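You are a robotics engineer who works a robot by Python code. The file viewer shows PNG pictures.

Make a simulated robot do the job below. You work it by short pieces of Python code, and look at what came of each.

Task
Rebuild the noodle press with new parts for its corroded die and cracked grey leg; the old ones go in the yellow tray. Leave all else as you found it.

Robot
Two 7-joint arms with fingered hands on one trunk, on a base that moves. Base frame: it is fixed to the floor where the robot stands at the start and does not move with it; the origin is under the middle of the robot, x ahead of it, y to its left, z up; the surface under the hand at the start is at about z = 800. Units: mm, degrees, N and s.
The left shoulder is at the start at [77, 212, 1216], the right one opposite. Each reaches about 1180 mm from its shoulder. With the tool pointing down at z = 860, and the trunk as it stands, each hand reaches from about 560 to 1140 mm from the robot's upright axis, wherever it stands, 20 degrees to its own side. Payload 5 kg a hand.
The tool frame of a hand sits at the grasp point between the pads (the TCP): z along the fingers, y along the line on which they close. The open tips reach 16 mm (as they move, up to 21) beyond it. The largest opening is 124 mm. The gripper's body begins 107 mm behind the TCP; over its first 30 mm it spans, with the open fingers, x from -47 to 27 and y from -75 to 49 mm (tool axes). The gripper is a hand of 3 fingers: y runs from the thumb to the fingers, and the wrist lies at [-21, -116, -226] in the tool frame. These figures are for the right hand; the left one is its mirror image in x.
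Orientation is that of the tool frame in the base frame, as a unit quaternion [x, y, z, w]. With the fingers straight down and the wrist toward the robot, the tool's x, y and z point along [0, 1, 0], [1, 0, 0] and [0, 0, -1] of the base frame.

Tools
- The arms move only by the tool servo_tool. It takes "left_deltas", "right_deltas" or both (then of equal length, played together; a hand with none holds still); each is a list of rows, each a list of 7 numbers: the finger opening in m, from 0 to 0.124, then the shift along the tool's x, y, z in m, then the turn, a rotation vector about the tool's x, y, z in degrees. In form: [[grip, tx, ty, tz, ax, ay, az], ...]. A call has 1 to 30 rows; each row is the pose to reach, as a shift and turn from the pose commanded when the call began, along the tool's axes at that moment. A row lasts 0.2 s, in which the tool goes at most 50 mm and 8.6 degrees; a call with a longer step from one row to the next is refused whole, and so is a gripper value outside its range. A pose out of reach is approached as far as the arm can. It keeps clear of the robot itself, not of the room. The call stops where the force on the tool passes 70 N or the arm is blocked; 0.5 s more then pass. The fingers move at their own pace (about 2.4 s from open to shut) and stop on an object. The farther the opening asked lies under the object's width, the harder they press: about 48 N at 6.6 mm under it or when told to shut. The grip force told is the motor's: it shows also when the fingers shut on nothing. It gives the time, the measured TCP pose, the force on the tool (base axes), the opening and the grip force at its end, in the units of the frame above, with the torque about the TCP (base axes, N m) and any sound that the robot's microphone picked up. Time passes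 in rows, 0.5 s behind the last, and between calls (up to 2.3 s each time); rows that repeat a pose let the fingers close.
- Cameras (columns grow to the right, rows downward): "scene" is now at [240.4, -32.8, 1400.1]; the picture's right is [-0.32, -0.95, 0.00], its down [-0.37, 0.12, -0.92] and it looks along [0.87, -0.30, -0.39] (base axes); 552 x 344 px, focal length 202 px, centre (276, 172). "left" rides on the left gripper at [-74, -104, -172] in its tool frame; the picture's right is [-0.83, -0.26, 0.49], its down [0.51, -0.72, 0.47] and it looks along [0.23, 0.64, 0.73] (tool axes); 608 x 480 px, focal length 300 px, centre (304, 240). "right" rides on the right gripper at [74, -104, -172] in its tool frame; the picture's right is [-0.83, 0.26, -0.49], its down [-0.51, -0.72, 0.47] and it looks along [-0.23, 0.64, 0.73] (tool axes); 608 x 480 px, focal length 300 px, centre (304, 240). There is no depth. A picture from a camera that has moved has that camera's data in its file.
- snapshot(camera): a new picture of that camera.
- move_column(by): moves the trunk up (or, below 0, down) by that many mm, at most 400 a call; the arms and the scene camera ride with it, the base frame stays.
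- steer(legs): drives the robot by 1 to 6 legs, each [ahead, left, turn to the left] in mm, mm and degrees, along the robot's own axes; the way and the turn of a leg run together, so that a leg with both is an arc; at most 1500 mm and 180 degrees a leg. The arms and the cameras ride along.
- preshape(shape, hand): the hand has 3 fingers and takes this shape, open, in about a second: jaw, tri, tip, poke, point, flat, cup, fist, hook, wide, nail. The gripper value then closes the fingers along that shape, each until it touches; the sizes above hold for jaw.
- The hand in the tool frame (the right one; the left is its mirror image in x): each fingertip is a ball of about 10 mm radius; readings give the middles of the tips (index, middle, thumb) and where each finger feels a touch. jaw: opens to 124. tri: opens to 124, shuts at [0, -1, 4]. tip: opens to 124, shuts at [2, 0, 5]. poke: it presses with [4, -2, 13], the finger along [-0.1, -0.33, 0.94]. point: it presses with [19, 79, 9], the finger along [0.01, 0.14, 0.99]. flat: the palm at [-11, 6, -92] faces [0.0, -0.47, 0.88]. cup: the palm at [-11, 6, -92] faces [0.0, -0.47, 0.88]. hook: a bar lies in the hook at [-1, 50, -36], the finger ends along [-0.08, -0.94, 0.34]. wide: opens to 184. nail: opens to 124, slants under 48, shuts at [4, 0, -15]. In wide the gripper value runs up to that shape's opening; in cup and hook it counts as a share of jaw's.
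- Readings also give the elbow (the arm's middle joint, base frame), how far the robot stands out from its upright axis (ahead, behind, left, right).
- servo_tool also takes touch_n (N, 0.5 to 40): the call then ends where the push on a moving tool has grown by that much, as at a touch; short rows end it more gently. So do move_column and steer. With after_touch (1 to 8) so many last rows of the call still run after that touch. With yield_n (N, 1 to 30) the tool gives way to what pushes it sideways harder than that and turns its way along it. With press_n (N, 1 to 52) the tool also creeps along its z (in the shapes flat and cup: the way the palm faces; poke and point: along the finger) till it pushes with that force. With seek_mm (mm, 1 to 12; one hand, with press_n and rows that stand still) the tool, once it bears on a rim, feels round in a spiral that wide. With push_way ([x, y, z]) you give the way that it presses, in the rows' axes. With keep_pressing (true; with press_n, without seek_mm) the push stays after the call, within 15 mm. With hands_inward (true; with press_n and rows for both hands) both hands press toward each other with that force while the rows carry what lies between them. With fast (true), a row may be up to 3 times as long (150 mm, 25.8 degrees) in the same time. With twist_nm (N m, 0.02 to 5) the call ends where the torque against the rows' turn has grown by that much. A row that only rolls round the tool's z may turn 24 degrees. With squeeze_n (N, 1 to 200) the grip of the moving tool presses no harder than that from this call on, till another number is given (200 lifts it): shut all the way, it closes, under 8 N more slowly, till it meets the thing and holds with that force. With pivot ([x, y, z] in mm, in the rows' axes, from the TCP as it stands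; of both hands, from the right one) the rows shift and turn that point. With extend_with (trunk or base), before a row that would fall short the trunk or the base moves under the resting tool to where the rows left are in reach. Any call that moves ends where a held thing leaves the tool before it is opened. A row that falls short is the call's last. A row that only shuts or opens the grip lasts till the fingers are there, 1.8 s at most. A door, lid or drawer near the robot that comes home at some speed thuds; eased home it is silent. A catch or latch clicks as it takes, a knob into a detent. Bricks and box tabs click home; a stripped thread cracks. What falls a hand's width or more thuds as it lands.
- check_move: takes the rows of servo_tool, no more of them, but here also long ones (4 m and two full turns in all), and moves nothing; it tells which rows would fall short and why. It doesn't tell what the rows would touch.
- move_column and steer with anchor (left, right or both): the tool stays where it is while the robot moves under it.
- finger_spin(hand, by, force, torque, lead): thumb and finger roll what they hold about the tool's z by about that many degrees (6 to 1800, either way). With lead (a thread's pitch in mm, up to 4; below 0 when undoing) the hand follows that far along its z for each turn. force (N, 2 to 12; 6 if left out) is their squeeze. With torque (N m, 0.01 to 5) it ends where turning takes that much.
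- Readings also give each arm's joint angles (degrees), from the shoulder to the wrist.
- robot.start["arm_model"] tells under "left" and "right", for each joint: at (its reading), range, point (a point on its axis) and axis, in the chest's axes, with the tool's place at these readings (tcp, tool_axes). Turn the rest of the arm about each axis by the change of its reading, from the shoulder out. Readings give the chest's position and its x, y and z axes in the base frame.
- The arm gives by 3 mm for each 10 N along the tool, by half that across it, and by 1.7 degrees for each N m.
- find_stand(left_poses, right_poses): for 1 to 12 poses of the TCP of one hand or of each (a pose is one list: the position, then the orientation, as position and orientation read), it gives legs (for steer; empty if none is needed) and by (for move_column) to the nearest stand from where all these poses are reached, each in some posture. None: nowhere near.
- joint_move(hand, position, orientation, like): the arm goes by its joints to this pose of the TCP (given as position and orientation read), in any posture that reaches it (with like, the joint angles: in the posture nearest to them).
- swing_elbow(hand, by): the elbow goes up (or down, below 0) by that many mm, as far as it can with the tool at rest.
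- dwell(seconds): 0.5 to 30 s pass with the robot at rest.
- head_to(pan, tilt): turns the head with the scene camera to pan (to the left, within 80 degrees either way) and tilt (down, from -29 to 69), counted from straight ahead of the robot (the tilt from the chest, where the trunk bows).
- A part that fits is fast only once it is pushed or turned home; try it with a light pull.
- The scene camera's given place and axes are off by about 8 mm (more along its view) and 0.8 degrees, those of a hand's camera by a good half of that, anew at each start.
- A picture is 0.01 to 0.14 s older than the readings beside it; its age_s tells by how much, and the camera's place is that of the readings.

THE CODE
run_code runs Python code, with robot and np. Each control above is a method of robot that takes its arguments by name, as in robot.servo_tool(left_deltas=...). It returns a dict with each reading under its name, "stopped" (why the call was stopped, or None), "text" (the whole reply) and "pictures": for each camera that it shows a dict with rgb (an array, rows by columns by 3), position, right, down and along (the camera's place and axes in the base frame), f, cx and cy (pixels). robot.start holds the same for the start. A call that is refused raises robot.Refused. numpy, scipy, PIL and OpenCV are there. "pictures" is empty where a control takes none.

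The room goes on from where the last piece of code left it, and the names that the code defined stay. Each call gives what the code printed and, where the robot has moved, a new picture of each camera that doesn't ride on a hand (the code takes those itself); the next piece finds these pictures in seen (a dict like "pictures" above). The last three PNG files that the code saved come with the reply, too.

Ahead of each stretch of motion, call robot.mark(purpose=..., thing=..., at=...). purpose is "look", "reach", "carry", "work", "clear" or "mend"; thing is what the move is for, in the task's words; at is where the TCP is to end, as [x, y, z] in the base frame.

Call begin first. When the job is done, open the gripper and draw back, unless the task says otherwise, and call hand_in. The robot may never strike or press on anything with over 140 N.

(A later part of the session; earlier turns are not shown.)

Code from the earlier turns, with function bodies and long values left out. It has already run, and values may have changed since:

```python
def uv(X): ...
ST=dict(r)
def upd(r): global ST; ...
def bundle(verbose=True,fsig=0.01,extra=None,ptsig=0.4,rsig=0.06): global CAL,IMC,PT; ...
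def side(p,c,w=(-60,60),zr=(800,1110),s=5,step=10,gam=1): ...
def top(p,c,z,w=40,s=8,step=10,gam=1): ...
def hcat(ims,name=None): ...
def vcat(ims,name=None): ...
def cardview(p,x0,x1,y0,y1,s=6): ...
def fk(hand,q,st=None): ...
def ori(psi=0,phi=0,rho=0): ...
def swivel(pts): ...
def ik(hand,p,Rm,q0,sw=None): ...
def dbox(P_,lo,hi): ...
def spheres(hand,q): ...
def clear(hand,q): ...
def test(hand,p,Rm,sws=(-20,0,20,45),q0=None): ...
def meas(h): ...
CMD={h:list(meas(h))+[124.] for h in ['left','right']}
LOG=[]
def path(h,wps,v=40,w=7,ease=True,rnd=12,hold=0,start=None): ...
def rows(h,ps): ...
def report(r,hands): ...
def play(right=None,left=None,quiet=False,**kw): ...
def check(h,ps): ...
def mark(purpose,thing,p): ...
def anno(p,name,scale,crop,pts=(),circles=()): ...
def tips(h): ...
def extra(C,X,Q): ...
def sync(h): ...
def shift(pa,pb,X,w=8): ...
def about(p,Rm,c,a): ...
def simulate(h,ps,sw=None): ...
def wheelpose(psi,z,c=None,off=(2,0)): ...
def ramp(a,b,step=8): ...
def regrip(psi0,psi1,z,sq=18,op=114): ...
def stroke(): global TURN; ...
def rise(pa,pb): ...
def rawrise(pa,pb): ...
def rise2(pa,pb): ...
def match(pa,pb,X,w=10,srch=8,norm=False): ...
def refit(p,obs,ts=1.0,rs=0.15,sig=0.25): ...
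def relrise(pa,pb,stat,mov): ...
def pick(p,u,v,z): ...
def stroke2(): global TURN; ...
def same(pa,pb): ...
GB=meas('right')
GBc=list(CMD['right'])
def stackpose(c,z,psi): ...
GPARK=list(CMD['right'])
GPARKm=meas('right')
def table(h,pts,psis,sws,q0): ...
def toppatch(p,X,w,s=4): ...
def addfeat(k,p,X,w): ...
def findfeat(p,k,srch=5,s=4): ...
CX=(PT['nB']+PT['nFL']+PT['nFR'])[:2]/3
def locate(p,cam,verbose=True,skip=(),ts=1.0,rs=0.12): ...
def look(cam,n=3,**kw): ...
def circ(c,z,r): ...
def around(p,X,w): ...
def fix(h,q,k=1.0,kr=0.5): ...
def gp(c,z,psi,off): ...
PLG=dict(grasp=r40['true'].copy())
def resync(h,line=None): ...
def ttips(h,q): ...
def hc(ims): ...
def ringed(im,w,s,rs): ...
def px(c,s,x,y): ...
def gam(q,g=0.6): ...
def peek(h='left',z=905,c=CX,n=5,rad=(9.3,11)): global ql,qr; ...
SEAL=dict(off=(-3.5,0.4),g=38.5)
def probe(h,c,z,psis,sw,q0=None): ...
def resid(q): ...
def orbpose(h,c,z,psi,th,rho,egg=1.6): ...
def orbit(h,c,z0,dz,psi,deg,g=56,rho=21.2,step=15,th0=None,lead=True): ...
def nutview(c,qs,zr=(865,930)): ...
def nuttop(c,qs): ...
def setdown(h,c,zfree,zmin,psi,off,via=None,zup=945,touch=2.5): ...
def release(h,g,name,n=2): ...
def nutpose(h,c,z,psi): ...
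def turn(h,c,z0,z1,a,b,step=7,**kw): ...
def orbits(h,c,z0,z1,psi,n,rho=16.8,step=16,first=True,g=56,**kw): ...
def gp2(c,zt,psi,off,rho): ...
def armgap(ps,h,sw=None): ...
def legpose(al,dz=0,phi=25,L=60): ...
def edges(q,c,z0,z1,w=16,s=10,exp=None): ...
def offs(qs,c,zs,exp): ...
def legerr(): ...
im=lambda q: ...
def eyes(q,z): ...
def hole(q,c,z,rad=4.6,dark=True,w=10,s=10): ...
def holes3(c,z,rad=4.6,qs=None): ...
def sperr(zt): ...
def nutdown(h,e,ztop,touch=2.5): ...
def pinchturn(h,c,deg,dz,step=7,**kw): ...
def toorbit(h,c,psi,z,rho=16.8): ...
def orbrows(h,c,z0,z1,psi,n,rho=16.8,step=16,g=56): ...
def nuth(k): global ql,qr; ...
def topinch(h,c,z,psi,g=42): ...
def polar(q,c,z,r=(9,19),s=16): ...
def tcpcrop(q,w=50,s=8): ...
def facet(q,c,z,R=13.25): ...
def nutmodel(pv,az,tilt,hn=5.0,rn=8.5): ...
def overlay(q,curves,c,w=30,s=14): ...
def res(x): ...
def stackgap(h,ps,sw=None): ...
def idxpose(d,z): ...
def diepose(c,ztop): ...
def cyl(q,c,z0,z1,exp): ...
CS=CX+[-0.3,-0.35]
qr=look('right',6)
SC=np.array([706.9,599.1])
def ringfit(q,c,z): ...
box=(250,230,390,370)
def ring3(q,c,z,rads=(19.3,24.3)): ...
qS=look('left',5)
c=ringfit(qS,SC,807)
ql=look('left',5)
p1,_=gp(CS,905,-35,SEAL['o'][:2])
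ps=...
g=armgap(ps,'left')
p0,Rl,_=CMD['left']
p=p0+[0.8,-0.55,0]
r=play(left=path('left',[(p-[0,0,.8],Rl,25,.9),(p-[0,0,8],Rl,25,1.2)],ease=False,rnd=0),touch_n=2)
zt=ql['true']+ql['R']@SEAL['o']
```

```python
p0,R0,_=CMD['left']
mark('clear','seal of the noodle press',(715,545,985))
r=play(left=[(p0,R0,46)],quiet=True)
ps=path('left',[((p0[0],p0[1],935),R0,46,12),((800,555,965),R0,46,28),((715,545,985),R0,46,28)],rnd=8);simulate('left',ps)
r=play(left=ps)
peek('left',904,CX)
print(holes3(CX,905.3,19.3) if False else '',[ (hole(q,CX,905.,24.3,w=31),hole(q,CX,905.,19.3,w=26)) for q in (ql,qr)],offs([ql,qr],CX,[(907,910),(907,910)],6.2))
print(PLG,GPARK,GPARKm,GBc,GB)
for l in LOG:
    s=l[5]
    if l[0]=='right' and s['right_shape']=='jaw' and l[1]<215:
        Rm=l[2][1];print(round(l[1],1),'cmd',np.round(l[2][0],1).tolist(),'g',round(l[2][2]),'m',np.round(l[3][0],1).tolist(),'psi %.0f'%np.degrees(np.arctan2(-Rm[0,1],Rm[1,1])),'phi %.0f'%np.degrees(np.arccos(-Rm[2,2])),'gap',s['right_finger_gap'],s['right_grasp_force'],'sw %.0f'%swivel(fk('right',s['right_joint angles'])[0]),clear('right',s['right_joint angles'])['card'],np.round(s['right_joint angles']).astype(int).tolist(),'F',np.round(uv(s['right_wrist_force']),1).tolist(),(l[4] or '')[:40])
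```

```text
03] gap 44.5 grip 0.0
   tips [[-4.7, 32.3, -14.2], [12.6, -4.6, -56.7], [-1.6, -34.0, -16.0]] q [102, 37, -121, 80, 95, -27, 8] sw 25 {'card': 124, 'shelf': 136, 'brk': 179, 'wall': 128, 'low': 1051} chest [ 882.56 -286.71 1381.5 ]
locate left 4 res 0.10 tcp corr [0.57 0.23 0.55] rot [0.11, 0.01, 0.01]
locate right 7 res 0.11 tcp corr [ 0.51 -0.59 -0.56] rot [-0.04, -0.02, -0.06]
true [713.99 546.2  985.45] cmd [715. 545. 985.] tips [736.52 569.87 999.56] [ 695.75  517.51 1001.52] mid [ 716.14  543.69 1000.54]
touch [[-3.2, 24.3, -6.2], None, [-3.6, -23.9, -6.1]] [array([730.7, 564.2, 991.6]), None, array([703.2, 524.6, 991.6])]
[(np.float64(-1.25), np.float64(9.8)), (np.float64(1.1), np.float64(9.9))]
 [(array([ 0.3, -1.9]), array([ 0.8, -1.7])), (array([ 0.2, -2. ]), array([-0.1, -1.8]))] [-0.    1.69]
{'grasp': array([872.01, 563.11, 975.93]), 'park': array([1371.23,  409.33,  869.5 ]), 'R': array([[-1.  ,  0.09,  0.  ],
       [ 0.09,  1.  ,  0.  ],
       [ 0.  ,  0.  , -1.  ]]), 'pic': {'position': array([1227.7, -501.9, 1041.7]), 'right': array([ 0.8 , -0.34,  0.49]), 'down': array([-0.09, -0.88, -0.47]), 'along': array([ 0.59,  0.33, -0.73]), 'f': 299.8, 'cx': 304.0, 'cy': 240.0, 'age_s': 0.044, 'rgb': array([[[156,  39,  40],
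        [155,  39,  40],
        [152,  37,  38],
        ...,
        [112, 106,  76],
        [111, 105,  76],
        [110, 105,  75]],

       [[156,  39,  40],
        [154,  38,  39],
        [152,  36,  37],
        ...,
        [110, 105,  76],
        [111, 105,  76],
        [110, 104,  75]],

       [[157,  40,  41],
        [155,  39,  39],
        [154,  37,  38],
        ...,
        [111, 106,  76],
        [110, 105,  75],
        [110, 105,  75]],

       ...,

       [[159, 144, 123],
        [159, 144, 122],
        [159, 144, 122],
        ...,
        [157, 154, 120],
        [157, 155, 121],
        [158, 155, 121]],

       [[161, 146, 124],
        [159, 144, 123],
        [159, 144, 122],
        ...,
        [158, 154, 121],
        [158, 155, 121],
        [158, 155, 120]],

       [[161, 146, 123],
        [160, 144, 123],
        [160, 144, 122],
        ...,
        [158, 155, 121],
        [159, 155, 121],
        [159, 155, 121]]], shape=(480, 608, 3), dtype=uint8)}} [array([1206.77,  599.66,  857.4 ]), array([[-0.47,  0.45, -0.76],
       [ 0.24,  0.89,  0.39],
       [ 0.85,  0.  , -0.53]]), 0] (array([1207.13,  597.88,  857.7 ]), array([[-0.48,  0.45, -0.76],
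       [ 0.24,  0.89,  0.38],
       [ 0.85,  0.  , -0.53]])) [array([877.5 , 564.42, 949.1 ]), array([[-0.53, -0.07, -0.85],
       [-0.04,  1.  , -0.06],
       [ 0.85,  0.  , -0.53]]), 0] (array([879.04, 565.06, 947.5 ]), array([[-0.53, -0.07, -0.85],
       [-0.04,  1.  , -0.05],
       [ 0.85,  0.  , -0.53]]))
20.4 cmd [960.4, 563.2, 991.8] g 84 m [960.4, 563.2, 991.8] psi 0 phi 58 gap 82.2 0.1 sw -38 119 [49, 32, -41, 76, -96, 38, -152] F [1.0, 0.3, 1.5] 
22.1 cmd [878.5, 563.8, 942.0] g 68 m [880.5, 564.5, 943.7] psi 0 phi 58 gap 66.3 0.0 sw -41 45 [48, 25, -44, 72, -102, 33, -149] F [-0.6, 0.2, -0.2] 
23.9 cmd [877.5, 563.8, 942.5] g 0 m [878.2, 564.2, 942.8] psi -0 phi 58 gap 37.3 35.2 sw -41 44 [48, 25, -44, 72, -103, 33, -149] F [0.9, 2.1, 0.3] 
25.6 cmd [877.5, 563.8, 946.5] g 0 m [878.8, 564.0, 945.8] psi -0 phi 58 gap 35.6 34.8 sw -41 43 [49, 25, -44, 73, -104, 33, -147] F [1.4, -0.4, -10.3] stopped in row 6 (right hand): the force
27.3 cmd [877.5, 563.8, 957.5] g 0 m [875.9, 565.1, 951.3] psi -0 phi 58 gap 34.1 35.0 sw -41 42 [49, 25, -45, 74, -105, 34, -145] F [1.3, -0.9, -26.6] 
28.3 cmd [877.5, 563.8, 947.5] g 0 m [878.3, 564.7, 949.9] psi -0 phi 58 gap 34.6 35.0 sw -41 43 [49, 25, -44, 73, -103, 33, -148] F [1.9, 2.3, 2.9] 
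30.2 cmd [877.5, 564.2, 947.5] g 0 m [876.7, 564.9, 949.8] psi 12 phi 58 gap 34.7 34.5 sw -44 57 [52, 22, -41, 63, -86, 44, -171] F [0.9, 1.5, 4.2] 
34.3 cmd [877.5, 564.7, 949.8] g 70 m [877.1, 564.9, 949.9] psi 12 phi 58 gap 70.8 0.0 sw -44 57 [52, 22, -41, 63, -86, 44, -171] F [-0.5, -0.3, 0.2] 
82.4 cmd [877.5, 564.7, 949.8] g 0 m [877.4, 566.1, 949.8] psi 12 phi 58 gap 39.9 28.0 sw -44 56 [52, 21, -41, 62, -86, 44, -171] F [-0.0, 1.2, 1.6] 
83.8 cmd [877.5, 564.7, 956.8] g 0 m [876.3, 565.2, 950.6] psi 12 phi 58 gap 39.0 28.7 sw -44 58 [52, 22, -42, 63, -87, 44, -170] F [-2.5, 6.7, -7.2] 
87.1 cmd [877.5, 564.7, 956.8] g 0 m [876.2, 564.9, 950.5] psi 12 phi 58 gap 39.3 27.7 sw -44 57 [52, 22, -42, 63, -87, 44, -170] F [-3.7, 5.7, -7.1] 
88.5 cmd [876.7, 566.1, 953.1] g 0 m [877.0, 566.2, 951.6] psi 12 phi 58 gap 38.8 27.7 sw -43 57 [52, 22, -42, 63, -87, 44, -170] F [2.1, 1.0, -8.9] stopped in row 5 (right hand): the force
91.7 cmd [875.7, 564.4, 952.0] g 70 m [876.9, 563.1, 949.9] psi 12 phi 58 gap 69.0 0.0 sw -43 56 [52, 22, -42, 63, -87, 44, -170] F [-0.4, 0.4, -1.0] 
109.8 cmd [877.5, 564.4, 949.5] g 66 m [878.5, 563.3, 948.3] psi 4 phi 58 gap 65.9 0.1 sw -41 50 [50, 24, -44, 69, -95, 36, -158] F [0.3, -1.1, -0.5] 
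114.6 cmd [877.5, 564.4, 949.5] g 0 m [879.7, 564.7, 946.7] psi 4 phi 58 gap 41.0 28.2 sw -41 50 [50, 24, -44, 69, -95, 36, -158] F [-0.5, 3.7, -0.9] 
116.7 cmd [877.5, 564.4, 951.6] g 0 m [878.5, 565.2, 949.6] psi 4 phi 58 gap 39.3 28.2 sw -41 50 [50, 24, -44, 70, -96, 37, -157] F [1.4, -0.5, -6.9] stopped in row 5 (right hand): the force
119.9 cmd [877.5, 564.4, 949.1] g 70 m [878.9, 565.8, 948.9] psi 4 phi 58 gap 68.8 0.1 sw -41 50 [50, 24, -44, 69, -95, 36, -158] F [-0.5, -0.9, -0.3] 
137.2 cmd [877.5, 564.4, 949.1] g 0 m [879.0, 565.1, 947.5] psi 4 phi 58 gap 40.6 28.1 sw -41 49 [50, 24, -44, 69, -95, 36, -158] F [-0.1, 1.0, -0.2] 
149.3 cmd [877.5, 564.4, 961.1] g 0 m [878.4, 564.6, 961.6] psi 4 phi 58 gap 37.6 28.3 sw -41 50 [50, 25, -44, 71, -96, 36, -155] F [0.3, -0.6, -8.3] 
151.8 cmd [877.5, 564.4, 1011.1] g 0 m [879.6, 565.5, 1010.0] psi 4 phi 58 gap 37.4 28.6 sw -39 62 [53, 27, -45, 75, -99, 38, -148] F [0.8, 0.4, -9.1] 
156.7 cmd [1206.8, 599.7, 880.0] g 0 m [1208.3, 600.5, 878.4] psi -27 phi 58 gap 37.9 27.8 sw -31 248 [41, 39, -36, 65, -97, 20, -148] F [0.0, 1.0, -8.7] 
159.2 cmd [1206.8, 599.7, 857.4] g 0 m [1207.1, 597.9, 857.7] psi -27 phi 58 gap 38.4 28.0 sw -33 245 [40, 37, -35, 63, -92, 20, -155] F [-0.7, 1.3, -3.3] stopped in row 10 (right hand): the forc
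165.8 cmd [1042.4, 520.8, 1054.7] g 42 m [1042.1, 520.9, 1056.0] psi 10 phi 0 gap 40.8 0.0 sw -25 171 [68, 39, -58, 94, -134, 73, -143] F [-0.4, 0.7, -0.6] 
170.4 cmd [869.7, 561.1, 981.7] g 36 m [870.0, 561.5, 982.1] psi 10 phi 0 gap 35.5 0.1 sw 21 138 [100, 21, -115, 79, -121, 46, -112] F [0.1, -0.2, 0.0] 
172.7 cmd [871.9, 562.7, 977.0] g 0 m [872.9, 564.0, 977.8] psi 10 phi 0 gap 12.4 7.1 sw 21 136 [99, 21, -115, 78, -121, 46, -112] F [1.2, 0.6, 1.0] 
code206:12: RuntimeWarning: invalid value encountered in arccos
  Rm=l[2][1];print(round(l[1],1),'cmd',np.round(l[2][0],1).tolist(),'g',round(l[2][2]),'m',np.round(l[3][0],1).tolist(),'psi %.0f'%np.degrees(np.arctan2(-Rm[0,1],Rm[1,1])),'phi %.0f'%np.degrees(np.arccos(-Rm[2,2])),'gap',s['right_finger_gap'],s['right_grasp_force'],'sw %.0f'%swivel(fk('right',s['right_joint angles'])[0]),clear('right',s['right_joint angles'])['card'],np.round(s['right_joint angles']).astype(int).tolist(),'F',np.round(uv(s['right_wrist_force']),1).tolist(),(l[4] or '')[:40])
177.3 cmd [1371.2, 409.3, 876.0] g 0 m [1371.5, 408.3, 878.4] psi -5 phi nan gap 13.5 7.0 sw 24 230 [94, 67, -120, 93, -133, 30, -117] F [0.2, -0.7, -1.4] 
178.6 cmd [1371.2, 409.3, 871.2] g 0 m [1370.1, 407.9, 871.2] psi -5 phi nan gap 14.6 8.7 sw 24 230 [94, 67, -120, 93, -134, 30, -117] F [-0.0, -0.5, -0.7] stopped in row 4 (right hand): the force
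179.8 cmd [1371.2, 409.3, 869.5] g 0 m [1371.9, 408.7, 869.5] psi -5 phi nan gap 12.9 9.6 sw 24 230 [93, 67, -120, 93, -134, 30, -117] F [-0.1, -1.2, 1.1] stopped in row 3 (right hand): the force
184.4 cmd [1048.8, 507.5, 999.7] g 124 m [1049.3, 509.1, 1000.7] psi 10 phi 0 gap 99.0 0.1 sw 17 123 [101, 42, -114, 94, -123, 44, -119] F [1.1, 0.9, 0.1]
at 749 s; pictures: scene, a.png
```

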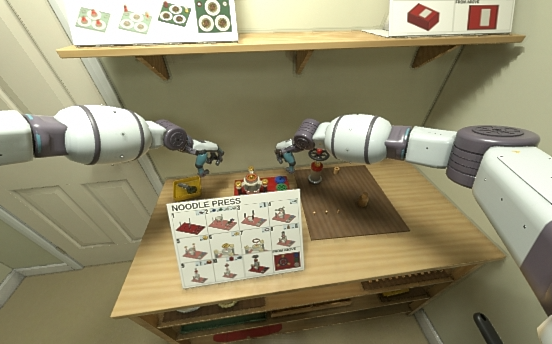

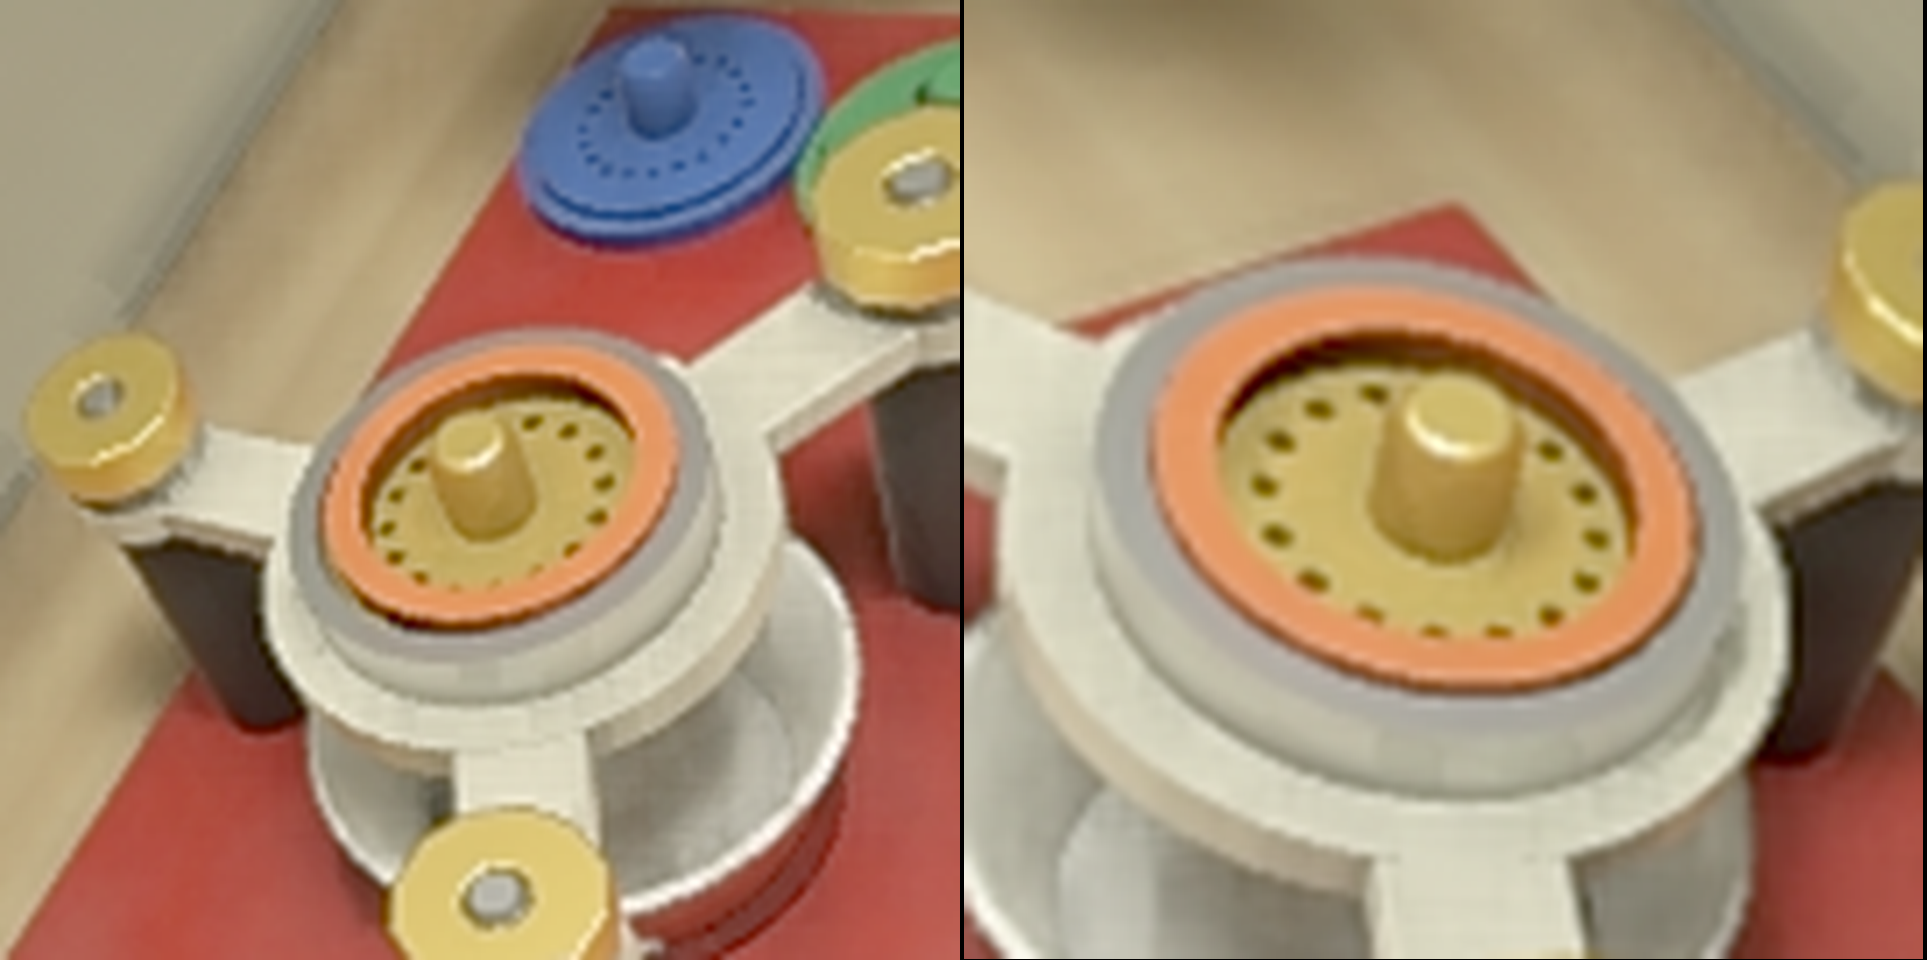

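```python
print(holes3(CX,904,19.3) if False else '',[(z,hole(ql,CX,z,24.3,w=31),hole(qr,CX,z,24.3,w=31)) for z in (903,904,905.5)])
pp=PLG['park'];Rp=PLG['R'];PC=(pp+Rp@np.array([-3.7,1.0,0]))[:2];print(PC)
mark('reach','plunger of the noodle press',pp)
upd(robot.preshape(shape='jaw',hand='right'));CMD['right'][2]=124
ps=path('right',[((1100,465,965),ori(10),76,34),((1250,412,950),ori(2),46,42),((pp[0]-12,pp[1],925),Rp,42,34),((pp[0],pp[1],905),Rp,42,16)],rnd=8)
simulate('right',ps);print(stackgap('right',ps))
r=play(right=ps,squeeze_n=10)
qr=look('right',6);print(qr['true'])
e=hole(qr,PC,877.5,10.5,w=17);print(e)
hcat([anno(gam(qr),None,5,around(qr,(*PC,865),80)),anno(gam(PLG['pic']),None,5,around(qr,(*PC,865),80)),ringed(top(qr,PC,877.5,w=16,s=11,step=4,gam=.8),16,11,(10.75,))],'a.png')
```

```text
[(903, array([ 1.3, -0.8]), array([-0.7, -0.9])), (904, array([ 0.8, -1.3]), array([-0.3, -1.4])), (905.5, array([ 0.1, -2.1]), array([ 0.4, -2.3]))]
[1375.  410.]
right n 15 worst {'card': 62, 'shelf': 192, 'brk': 208, 'wall': 135, 'low': 969} ikerr 0.0 qend [  58.   70.  -71.   95. -131.   43. -136.]
69
t 753.8 stopped None
  > right joints allow a turn about the tool's z of: [330.0, -20.0]
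right pos [1370.91  408.75  901.8 ] -cmd [-0.32 -0.57 -3.2 ] rot [0.02, 0.36, -0.16] F [-0.24  1.18  0.8 ] T [0.02, 0.0, -0.05] gap 44.3 grip 0.1
   tips [[7.6, 31.2, 3.5], [-14.8, 30.8, 4.2], [-0.2, -32.5, 3.1]] q [78, 70, -96, 95, -130, 38, -128] sw 13 {'card': 230, 'shelf': 301, 'brk': 426, 'wall': 266, 'low': 967} chest [ 882.32 -286.88 1381.2 ]
locate right too few []
[1370.91  408.75  901.8 ]
[ 1.9 -0.3]
at 754 s; pictures: scene, a.png
```

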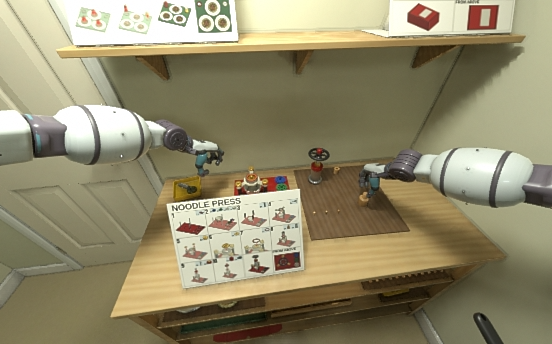

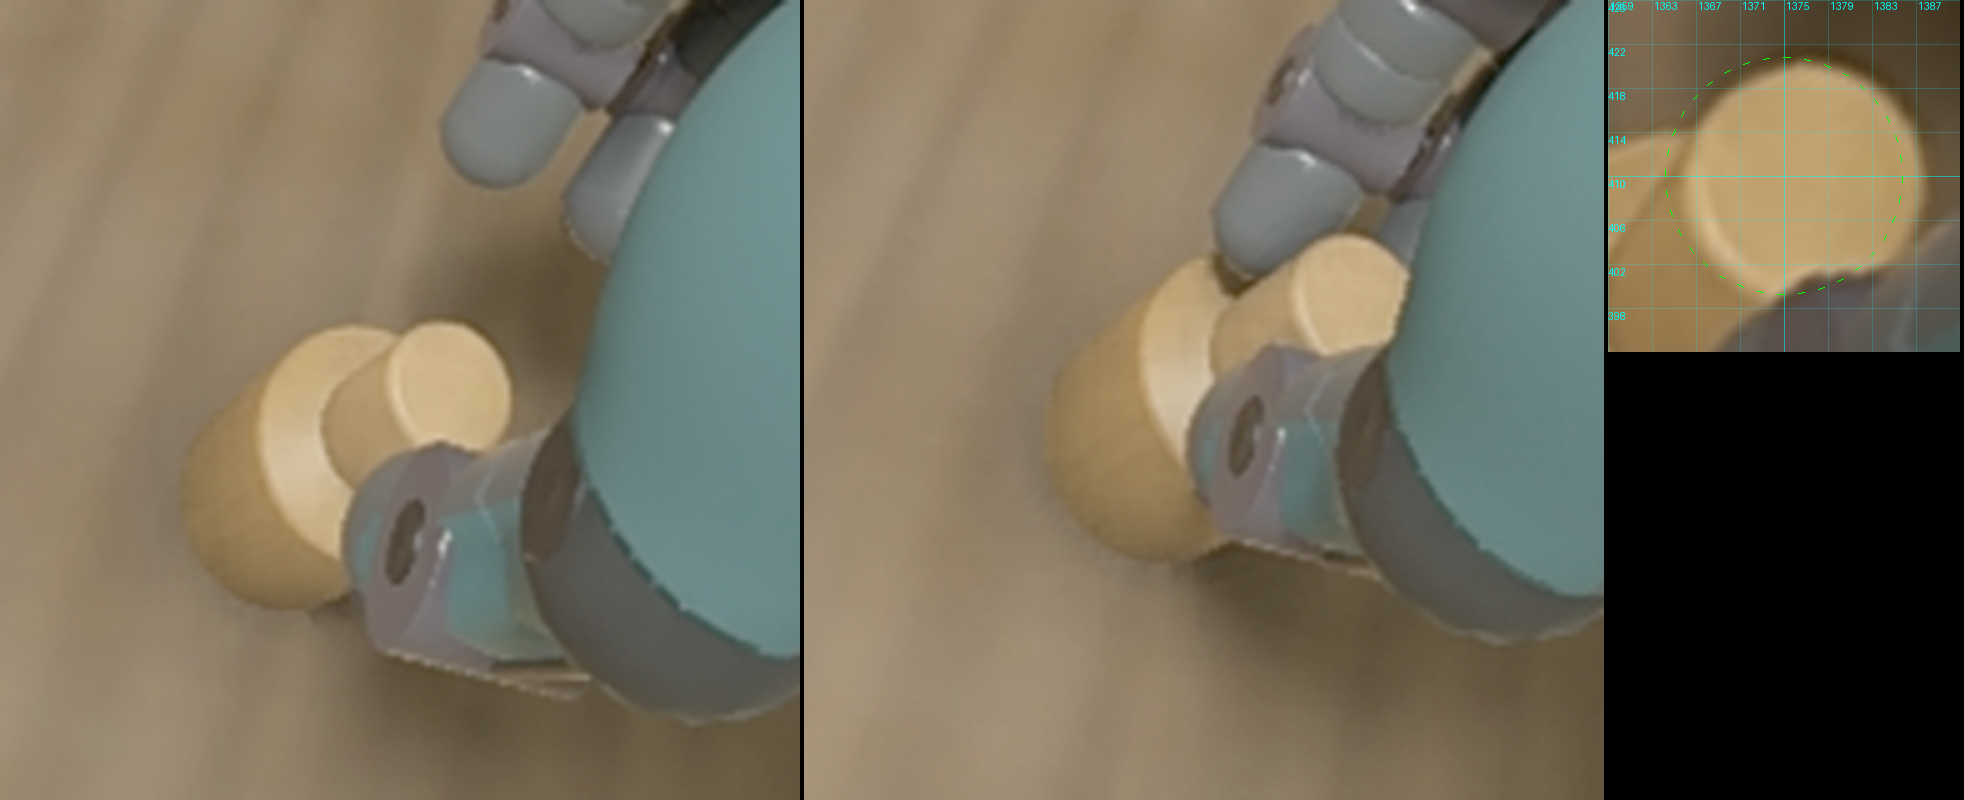

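```python
PC=PC+e;fix('right',qr,0.6)
p1,_=gp(PC,870.3,-5,(-3.7,1.0))
mark('reach','plunger of the noodle press',p1)
r=play(right=path('right',[(p1+[0,0,14],Rp,40,9),(p1,Rp,38,6)],rnd=4),touch_n=3)
qr=look('right',5);c=PC+hole(qr,PC,877.5,10.5,w=17);o=qr['R'].T@(np.r_[c,877.5]-qr['true']);print(qr['true'],c,o)
cp=PC+hole(PLG['pic'],PC,877.5,10.5,w=17);print(cp,PLG['pic'].get('true'))
hcat([anno(gam(qr),None,6,(250,210,400,380)),anno(gam(PLG['pic']),None,6,(250,210,400,380))],'a.png')
```

```text
t 756.2 stopped None
  > right joints allow a turn about the tool's z of: [330.0, -10.0]
right pos [1372.87  409.8   868.7 ] -cmd [-0.26  0.77 -1.6 ] rot [0.05, 0.25, -0.16] F [0.41 0.29 0.1 ] T [-0.01, 0.01, 0.02] gap 39.0 grip 0.0
   tips [[8.5, 29.4, 5.4], [-13.9, 28.7, 4.8], [0.1, -29.9, 3.6]] q [75, 69, -97, 92, -132, 35, -126] sw 15 {'card': 232, 'shelf': 330, 'brk': 448, 'wall': 266, 'low': 933} chest [ 882.28 -286.66 1381.2 ]
locate right too few []
[1372.87  409.8   868.7 ] [1376.   410.2] [-3.04  0.69 -8.81]
[1372.9  407.6] None
at 756 s; pictures: scene, a.png
```

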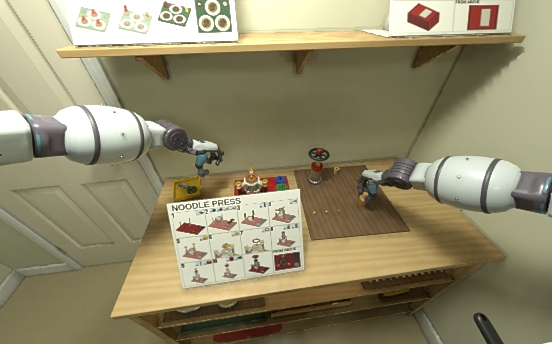

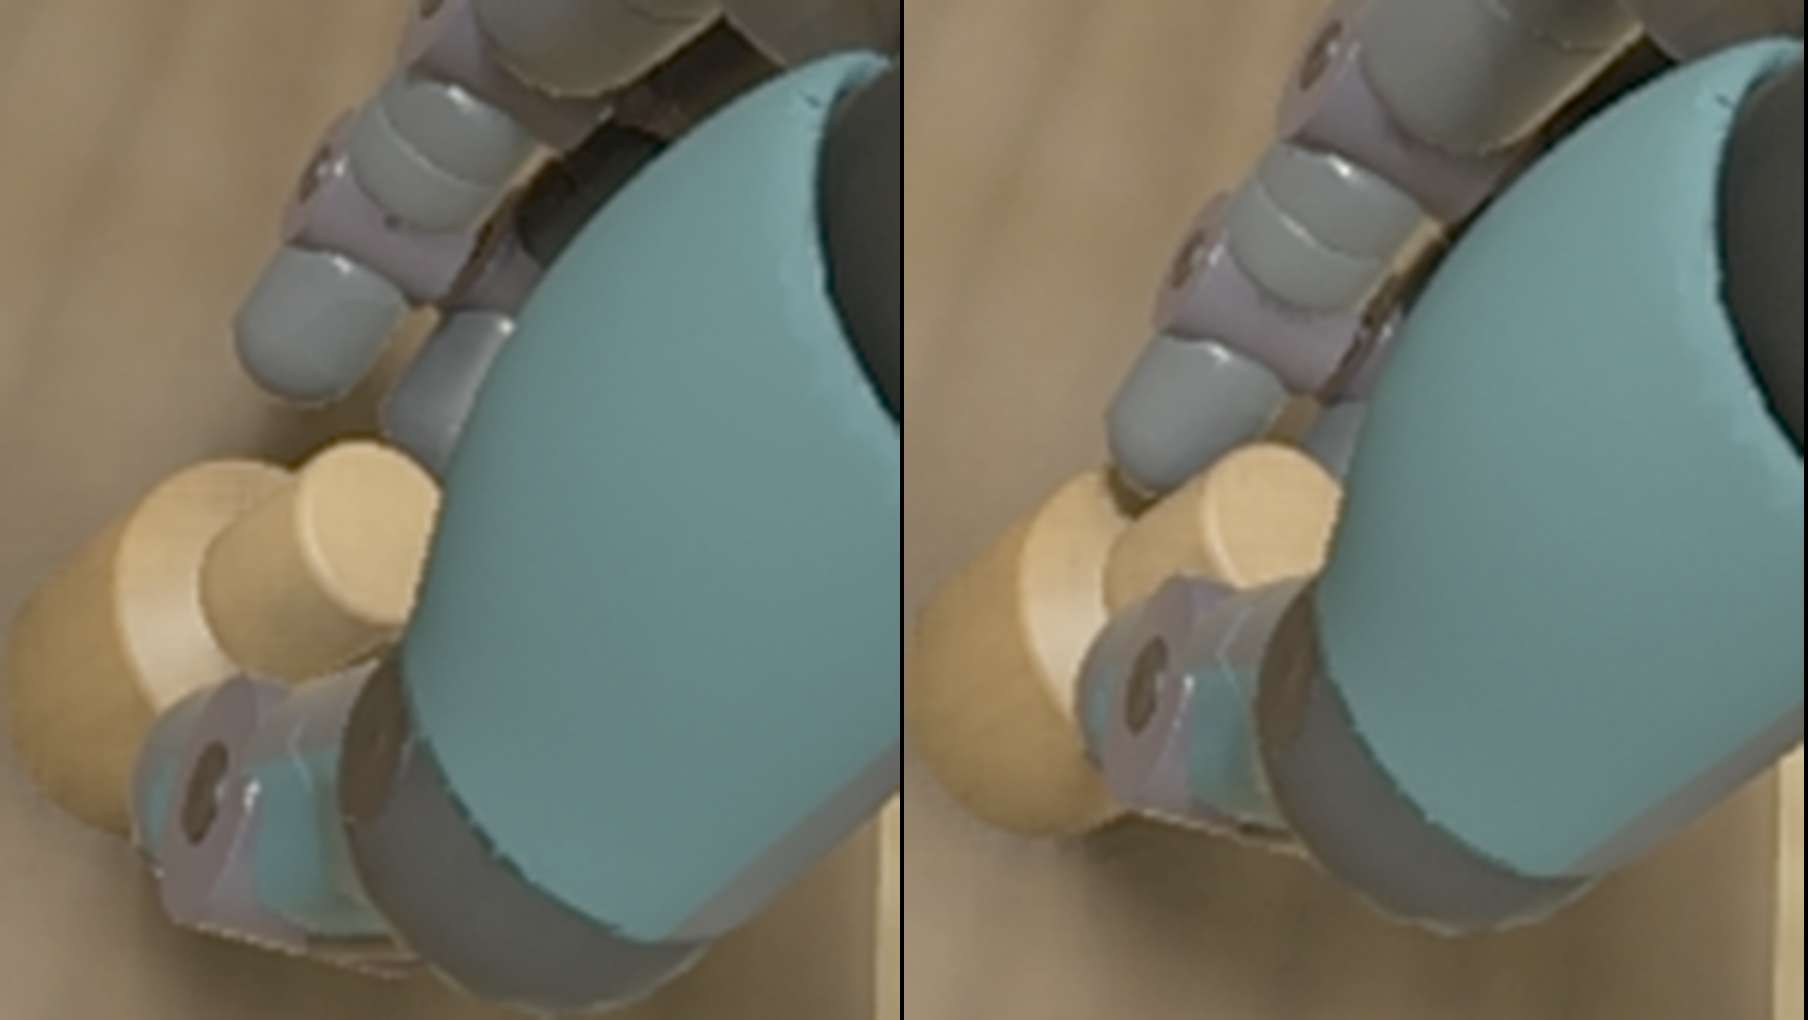

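```python
p0,R0,_=CMD['right']
r=play(right=[(p0,R0,0),(p0,R0,0)],squeeze_n=10)
qG=look('right',5);c=PC+hole(qG,PC,877.5,10.5,w=17);o=qG['R'].T@(np.r_[c,877.5]-qG['true']);print(qG['true'],c,o);PLG['o']=o;PLG['grip']=qG
assert all(t is not None for t in ST['right_touch'])
p1,R1=gp(CX,983,10,o[:2])
ps=path('right',[((p0[0],p0[1],905),R0,0,16),((1270,415,975),ori(0),0,38),((1050,485,1003),R1,0,44),((p1[0]+20,p1[1]-6,1003),R1,0,36),((p1[0],p1[1],995),R1,0,14),(p1,R1,0,8)],rnd=8)
simulate('right',ps);simulate('right',ps,sw=-8);print(stackgap('right',ps));g=armgap(ps,'right');assert g>15
mark('carry','plunger of the noodle press',p1)
r=play(right=ps)
peek('right',945,CX)
hcat([side(q,CX,w=(-35,35),zr=(880,1010),s=8,step=5,gam=.8) for q in (ql,qr)],'b.png')
print(edges(ql,CX,935,955,w=26,exp=20),edges(qr,CX,935,955,w=26,exp=20))
```

```text
t 758.2 stopped None
  > left_mean force: [-0.03, -0.07, -0.1]
  > right_mean force: [-0.08, 0.03, 0.12]
  > right_touch: [[3.1, 8.7, 4.9], [-11.3, 8.6, 5.4], [-1.5, -10.0, 4.3]]
  > right joints allow a turn about the tool's z of: [330.0, -10.0]
right pos [1372.81  409.88  869.  ] -cmd [-0.31  0.85 -1.3 ] rot [0.05, 0.25, -0.16] F [-0.32 -1.09  0.  ] T [-0.01, -0.01, 0.0] gap 12.1 grip 7.0
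   tips [[8.0, 13.7, 4.7], [-16.7, 13.9, 5.0], [0.1, -17.7, 4.3]] q [75, 69, -97, 92, -132, 35, -126] sw 15 {'card': 232, 'shelf': 329, 'brk': 447, 'wall': 265, 'low': 934} chest [ 882.34 -286.75 1381.2 ]
locate right too few []
[1372.81  409.88  869.  ] [1377.3  411.4] [-4.29  1.92 -8.52]
right n 21 worst {'card': 89, 'shelf': 134, 'brk': 180, 'wall': 112, 'low': 940} ikerr 0.0 qend [  95.   22. -109.   78. -123.   49. -115.]
right n 21 worst {'card': 88, 'shelf': 147, 'brk': 196, 'wall': 112, 'low': 940} ikerr 0.0 qend [  80.   24.  -85.   78. -134.   61. -126.]
81
gap to other arm 57
t 762.9 stopped None
  > right_touch: [[2.8, 8.8, 4.7], [-10.7, 9.0, 4.9], [-0.5, -10.3, 3.9]]
  > right joints allow a turn about the tool's z of: [110.0, -30.0]
right pos [871.17 561.11 985.1 ] -cmd [-0.11 -0.09  2.1 ] rot [0.0, 0.0, -0.33] F [-0.65  0.39  0.  ] T [0.01, 0.01, 0.0] gap 12.0 grip 10.3
   tips [[8.1, 13.3, 5.0], [-16.7, 13.9, 5.0], [1.0, -18.2, 3.4]] q [85, 24, -93, 78, -130, 57, -123] sw -1 {'card': 104, 'shelf': 162, 'brk': 210, 'wall': 110, 'low': 1049} chest [ 881.72 -286.57 1382.2 ]
locate left 4 res 0.12 tcp corr [0.5  0.32 0.69] rot [0.13, 0.0, 0.0]
locate right 7 res 0.46 tcp corr [-0.38  0.21 -0.49] rot [0.06, -0.07, -0.05]
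true [870.79 561.32 984.61] cmd [871.28 561.2  983.  ] tips [860.57 573.07 979.61] [872.87 543.21 981.21] mid [866.72 558.14 980.41]
touch [[2.8, 8.8, 4.7], [-10.7, 9.0, 4.9], [-0.5, -10.3, 3.9]] [array([866.6, 569.5, 979.9]), array([879.8, 572. , 979.7]), array([873. , 551.3, 980.7])]
(np.float64(2.1500000000004), np.float64(40.80000000000058), array([ 0.67, -0.74])) (np.float64(0.1000000000003709), np.float64(43.70000000000062), array([ 0.91, -0.42]))
at 763 s; pictures: scene, a.png, b.png
```

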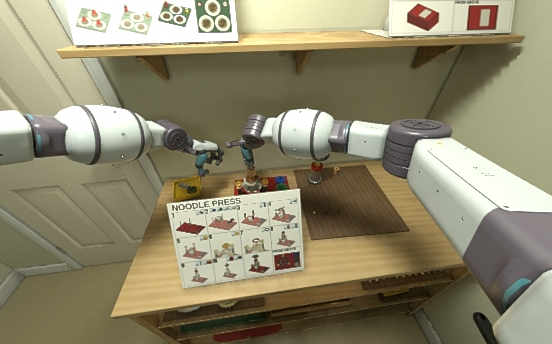

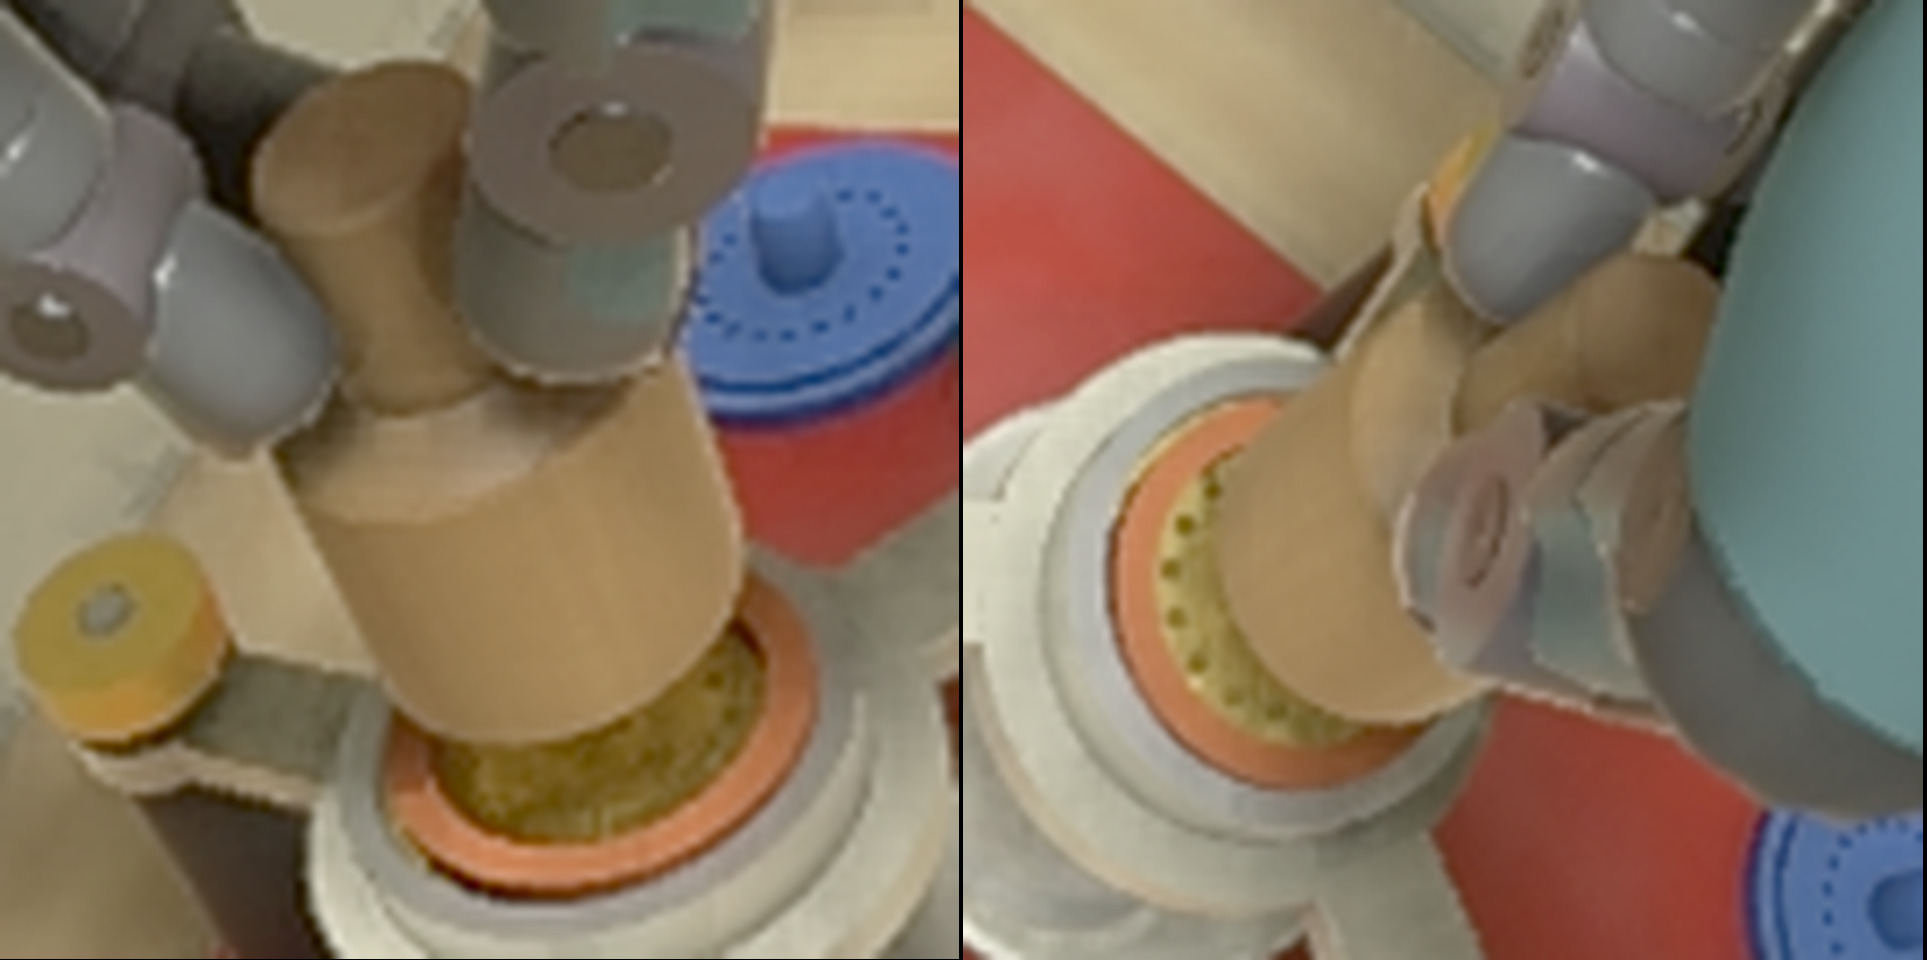

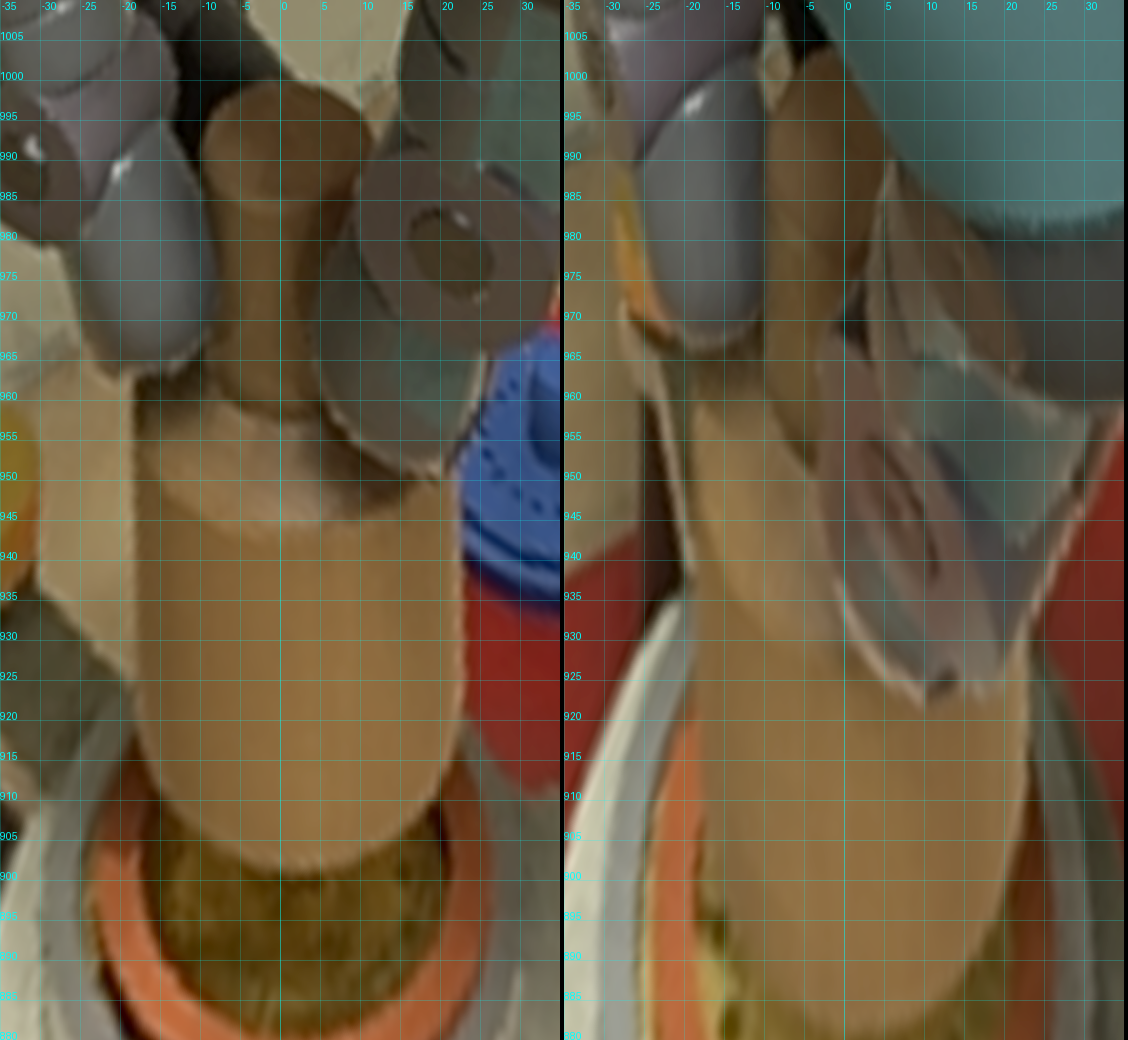

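```python
p0,R0,_=CMD['right'];p=p0+[-1.6,1.5,0]
r=play(right=path('right',[(p-[0,0,3],R0,0,1.5),(p-[0,0,11],R0,0,1.2)],ease=False,rnd=0),touch_n=2)
if r['stopped']: resync('right')
peek('right',945,CX)
hcat([side(q,CX,w=(-35,35),zr=(875,1005),s=8,step=5,gam=.8) for q in (ql,qr)],'b.png')
print(edges(ql,CX,920,940,w=26,exp=20.3),edges(qr,CX,905,913,w=26,exp=20.3))
```

```text
t 765.4 stopped stopped in row 10 (right hand): the force on the tool changed by as much as was asked; the commanded pose now lies on the row's line, as far along as the tool got
  > right_touch: [[3.2, 8.5, 5.3], [-11.1, 8.6, 5.1], [-1.2, -9.8, 4.5]]
  > right joints allow a turn about the tool's z of: [110.0, -30.0]
  > stopped in row 10 (right hand): the force on the tool changed by as much as was asked; the commanded pose now lies on the row's line, as far along as the tool got
right pos [869.23 564.65 975.5 ] -cmd [-0.44  1.95  3.5 ] rot [0.0, 0.0, -0.33] F [-0.35 -0.37 -0.5 ] T [-0.02, 0.03, 0.0] gap 12.2 grip 9.6
   tips [[8.1, 13.3, 5.0], [-16.7, 13.9, 5.0], [-0.4, -18.0, 3.4]] q [84, 23, -93, 77, -130, 57, -122] sw -1 {'card': 98, 'shelf': 170, 'brk': 215, 'wall': 109, 'low': 1040} chest [ 881.65 -286.13 1382.2 ]
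locate left 4 res 0.13 tcp corr [0.5  0.38 0.7 ] rot [0.14, 0.0, 0.01]
locate right 7 res 0.49 tcp corr [ 0.18 -1.25 -1.04] rot [-0.04, -0.08, 0.0]
true [869.42 563.4  974.46] cmd [869.68 562.7  975.5 ] tips [859.2  575.15 969.46] [872.83 545.72 971.06] mid [866.02 560.44 970.26]
touch [[3.2, 8.5, 5.3], [-11.1, 8.6, 5.1], [-1.2, -9.8, 4.5]] [array([864.8, 571.2, 969.2]), array([878.9, 573.7, 969.4]), array([872.2, 553.9, 970. ])]
(np.float64(-0.2999999999996348), np.float64(40.90000000000058), array([ 0.67, -0.74])) (np.float64(-1.1499999999996469), np.float64(42.600000000000605), array([ 0.9 , -0.44]))
at 765 s; pictures: scene, a.png, b.png
```

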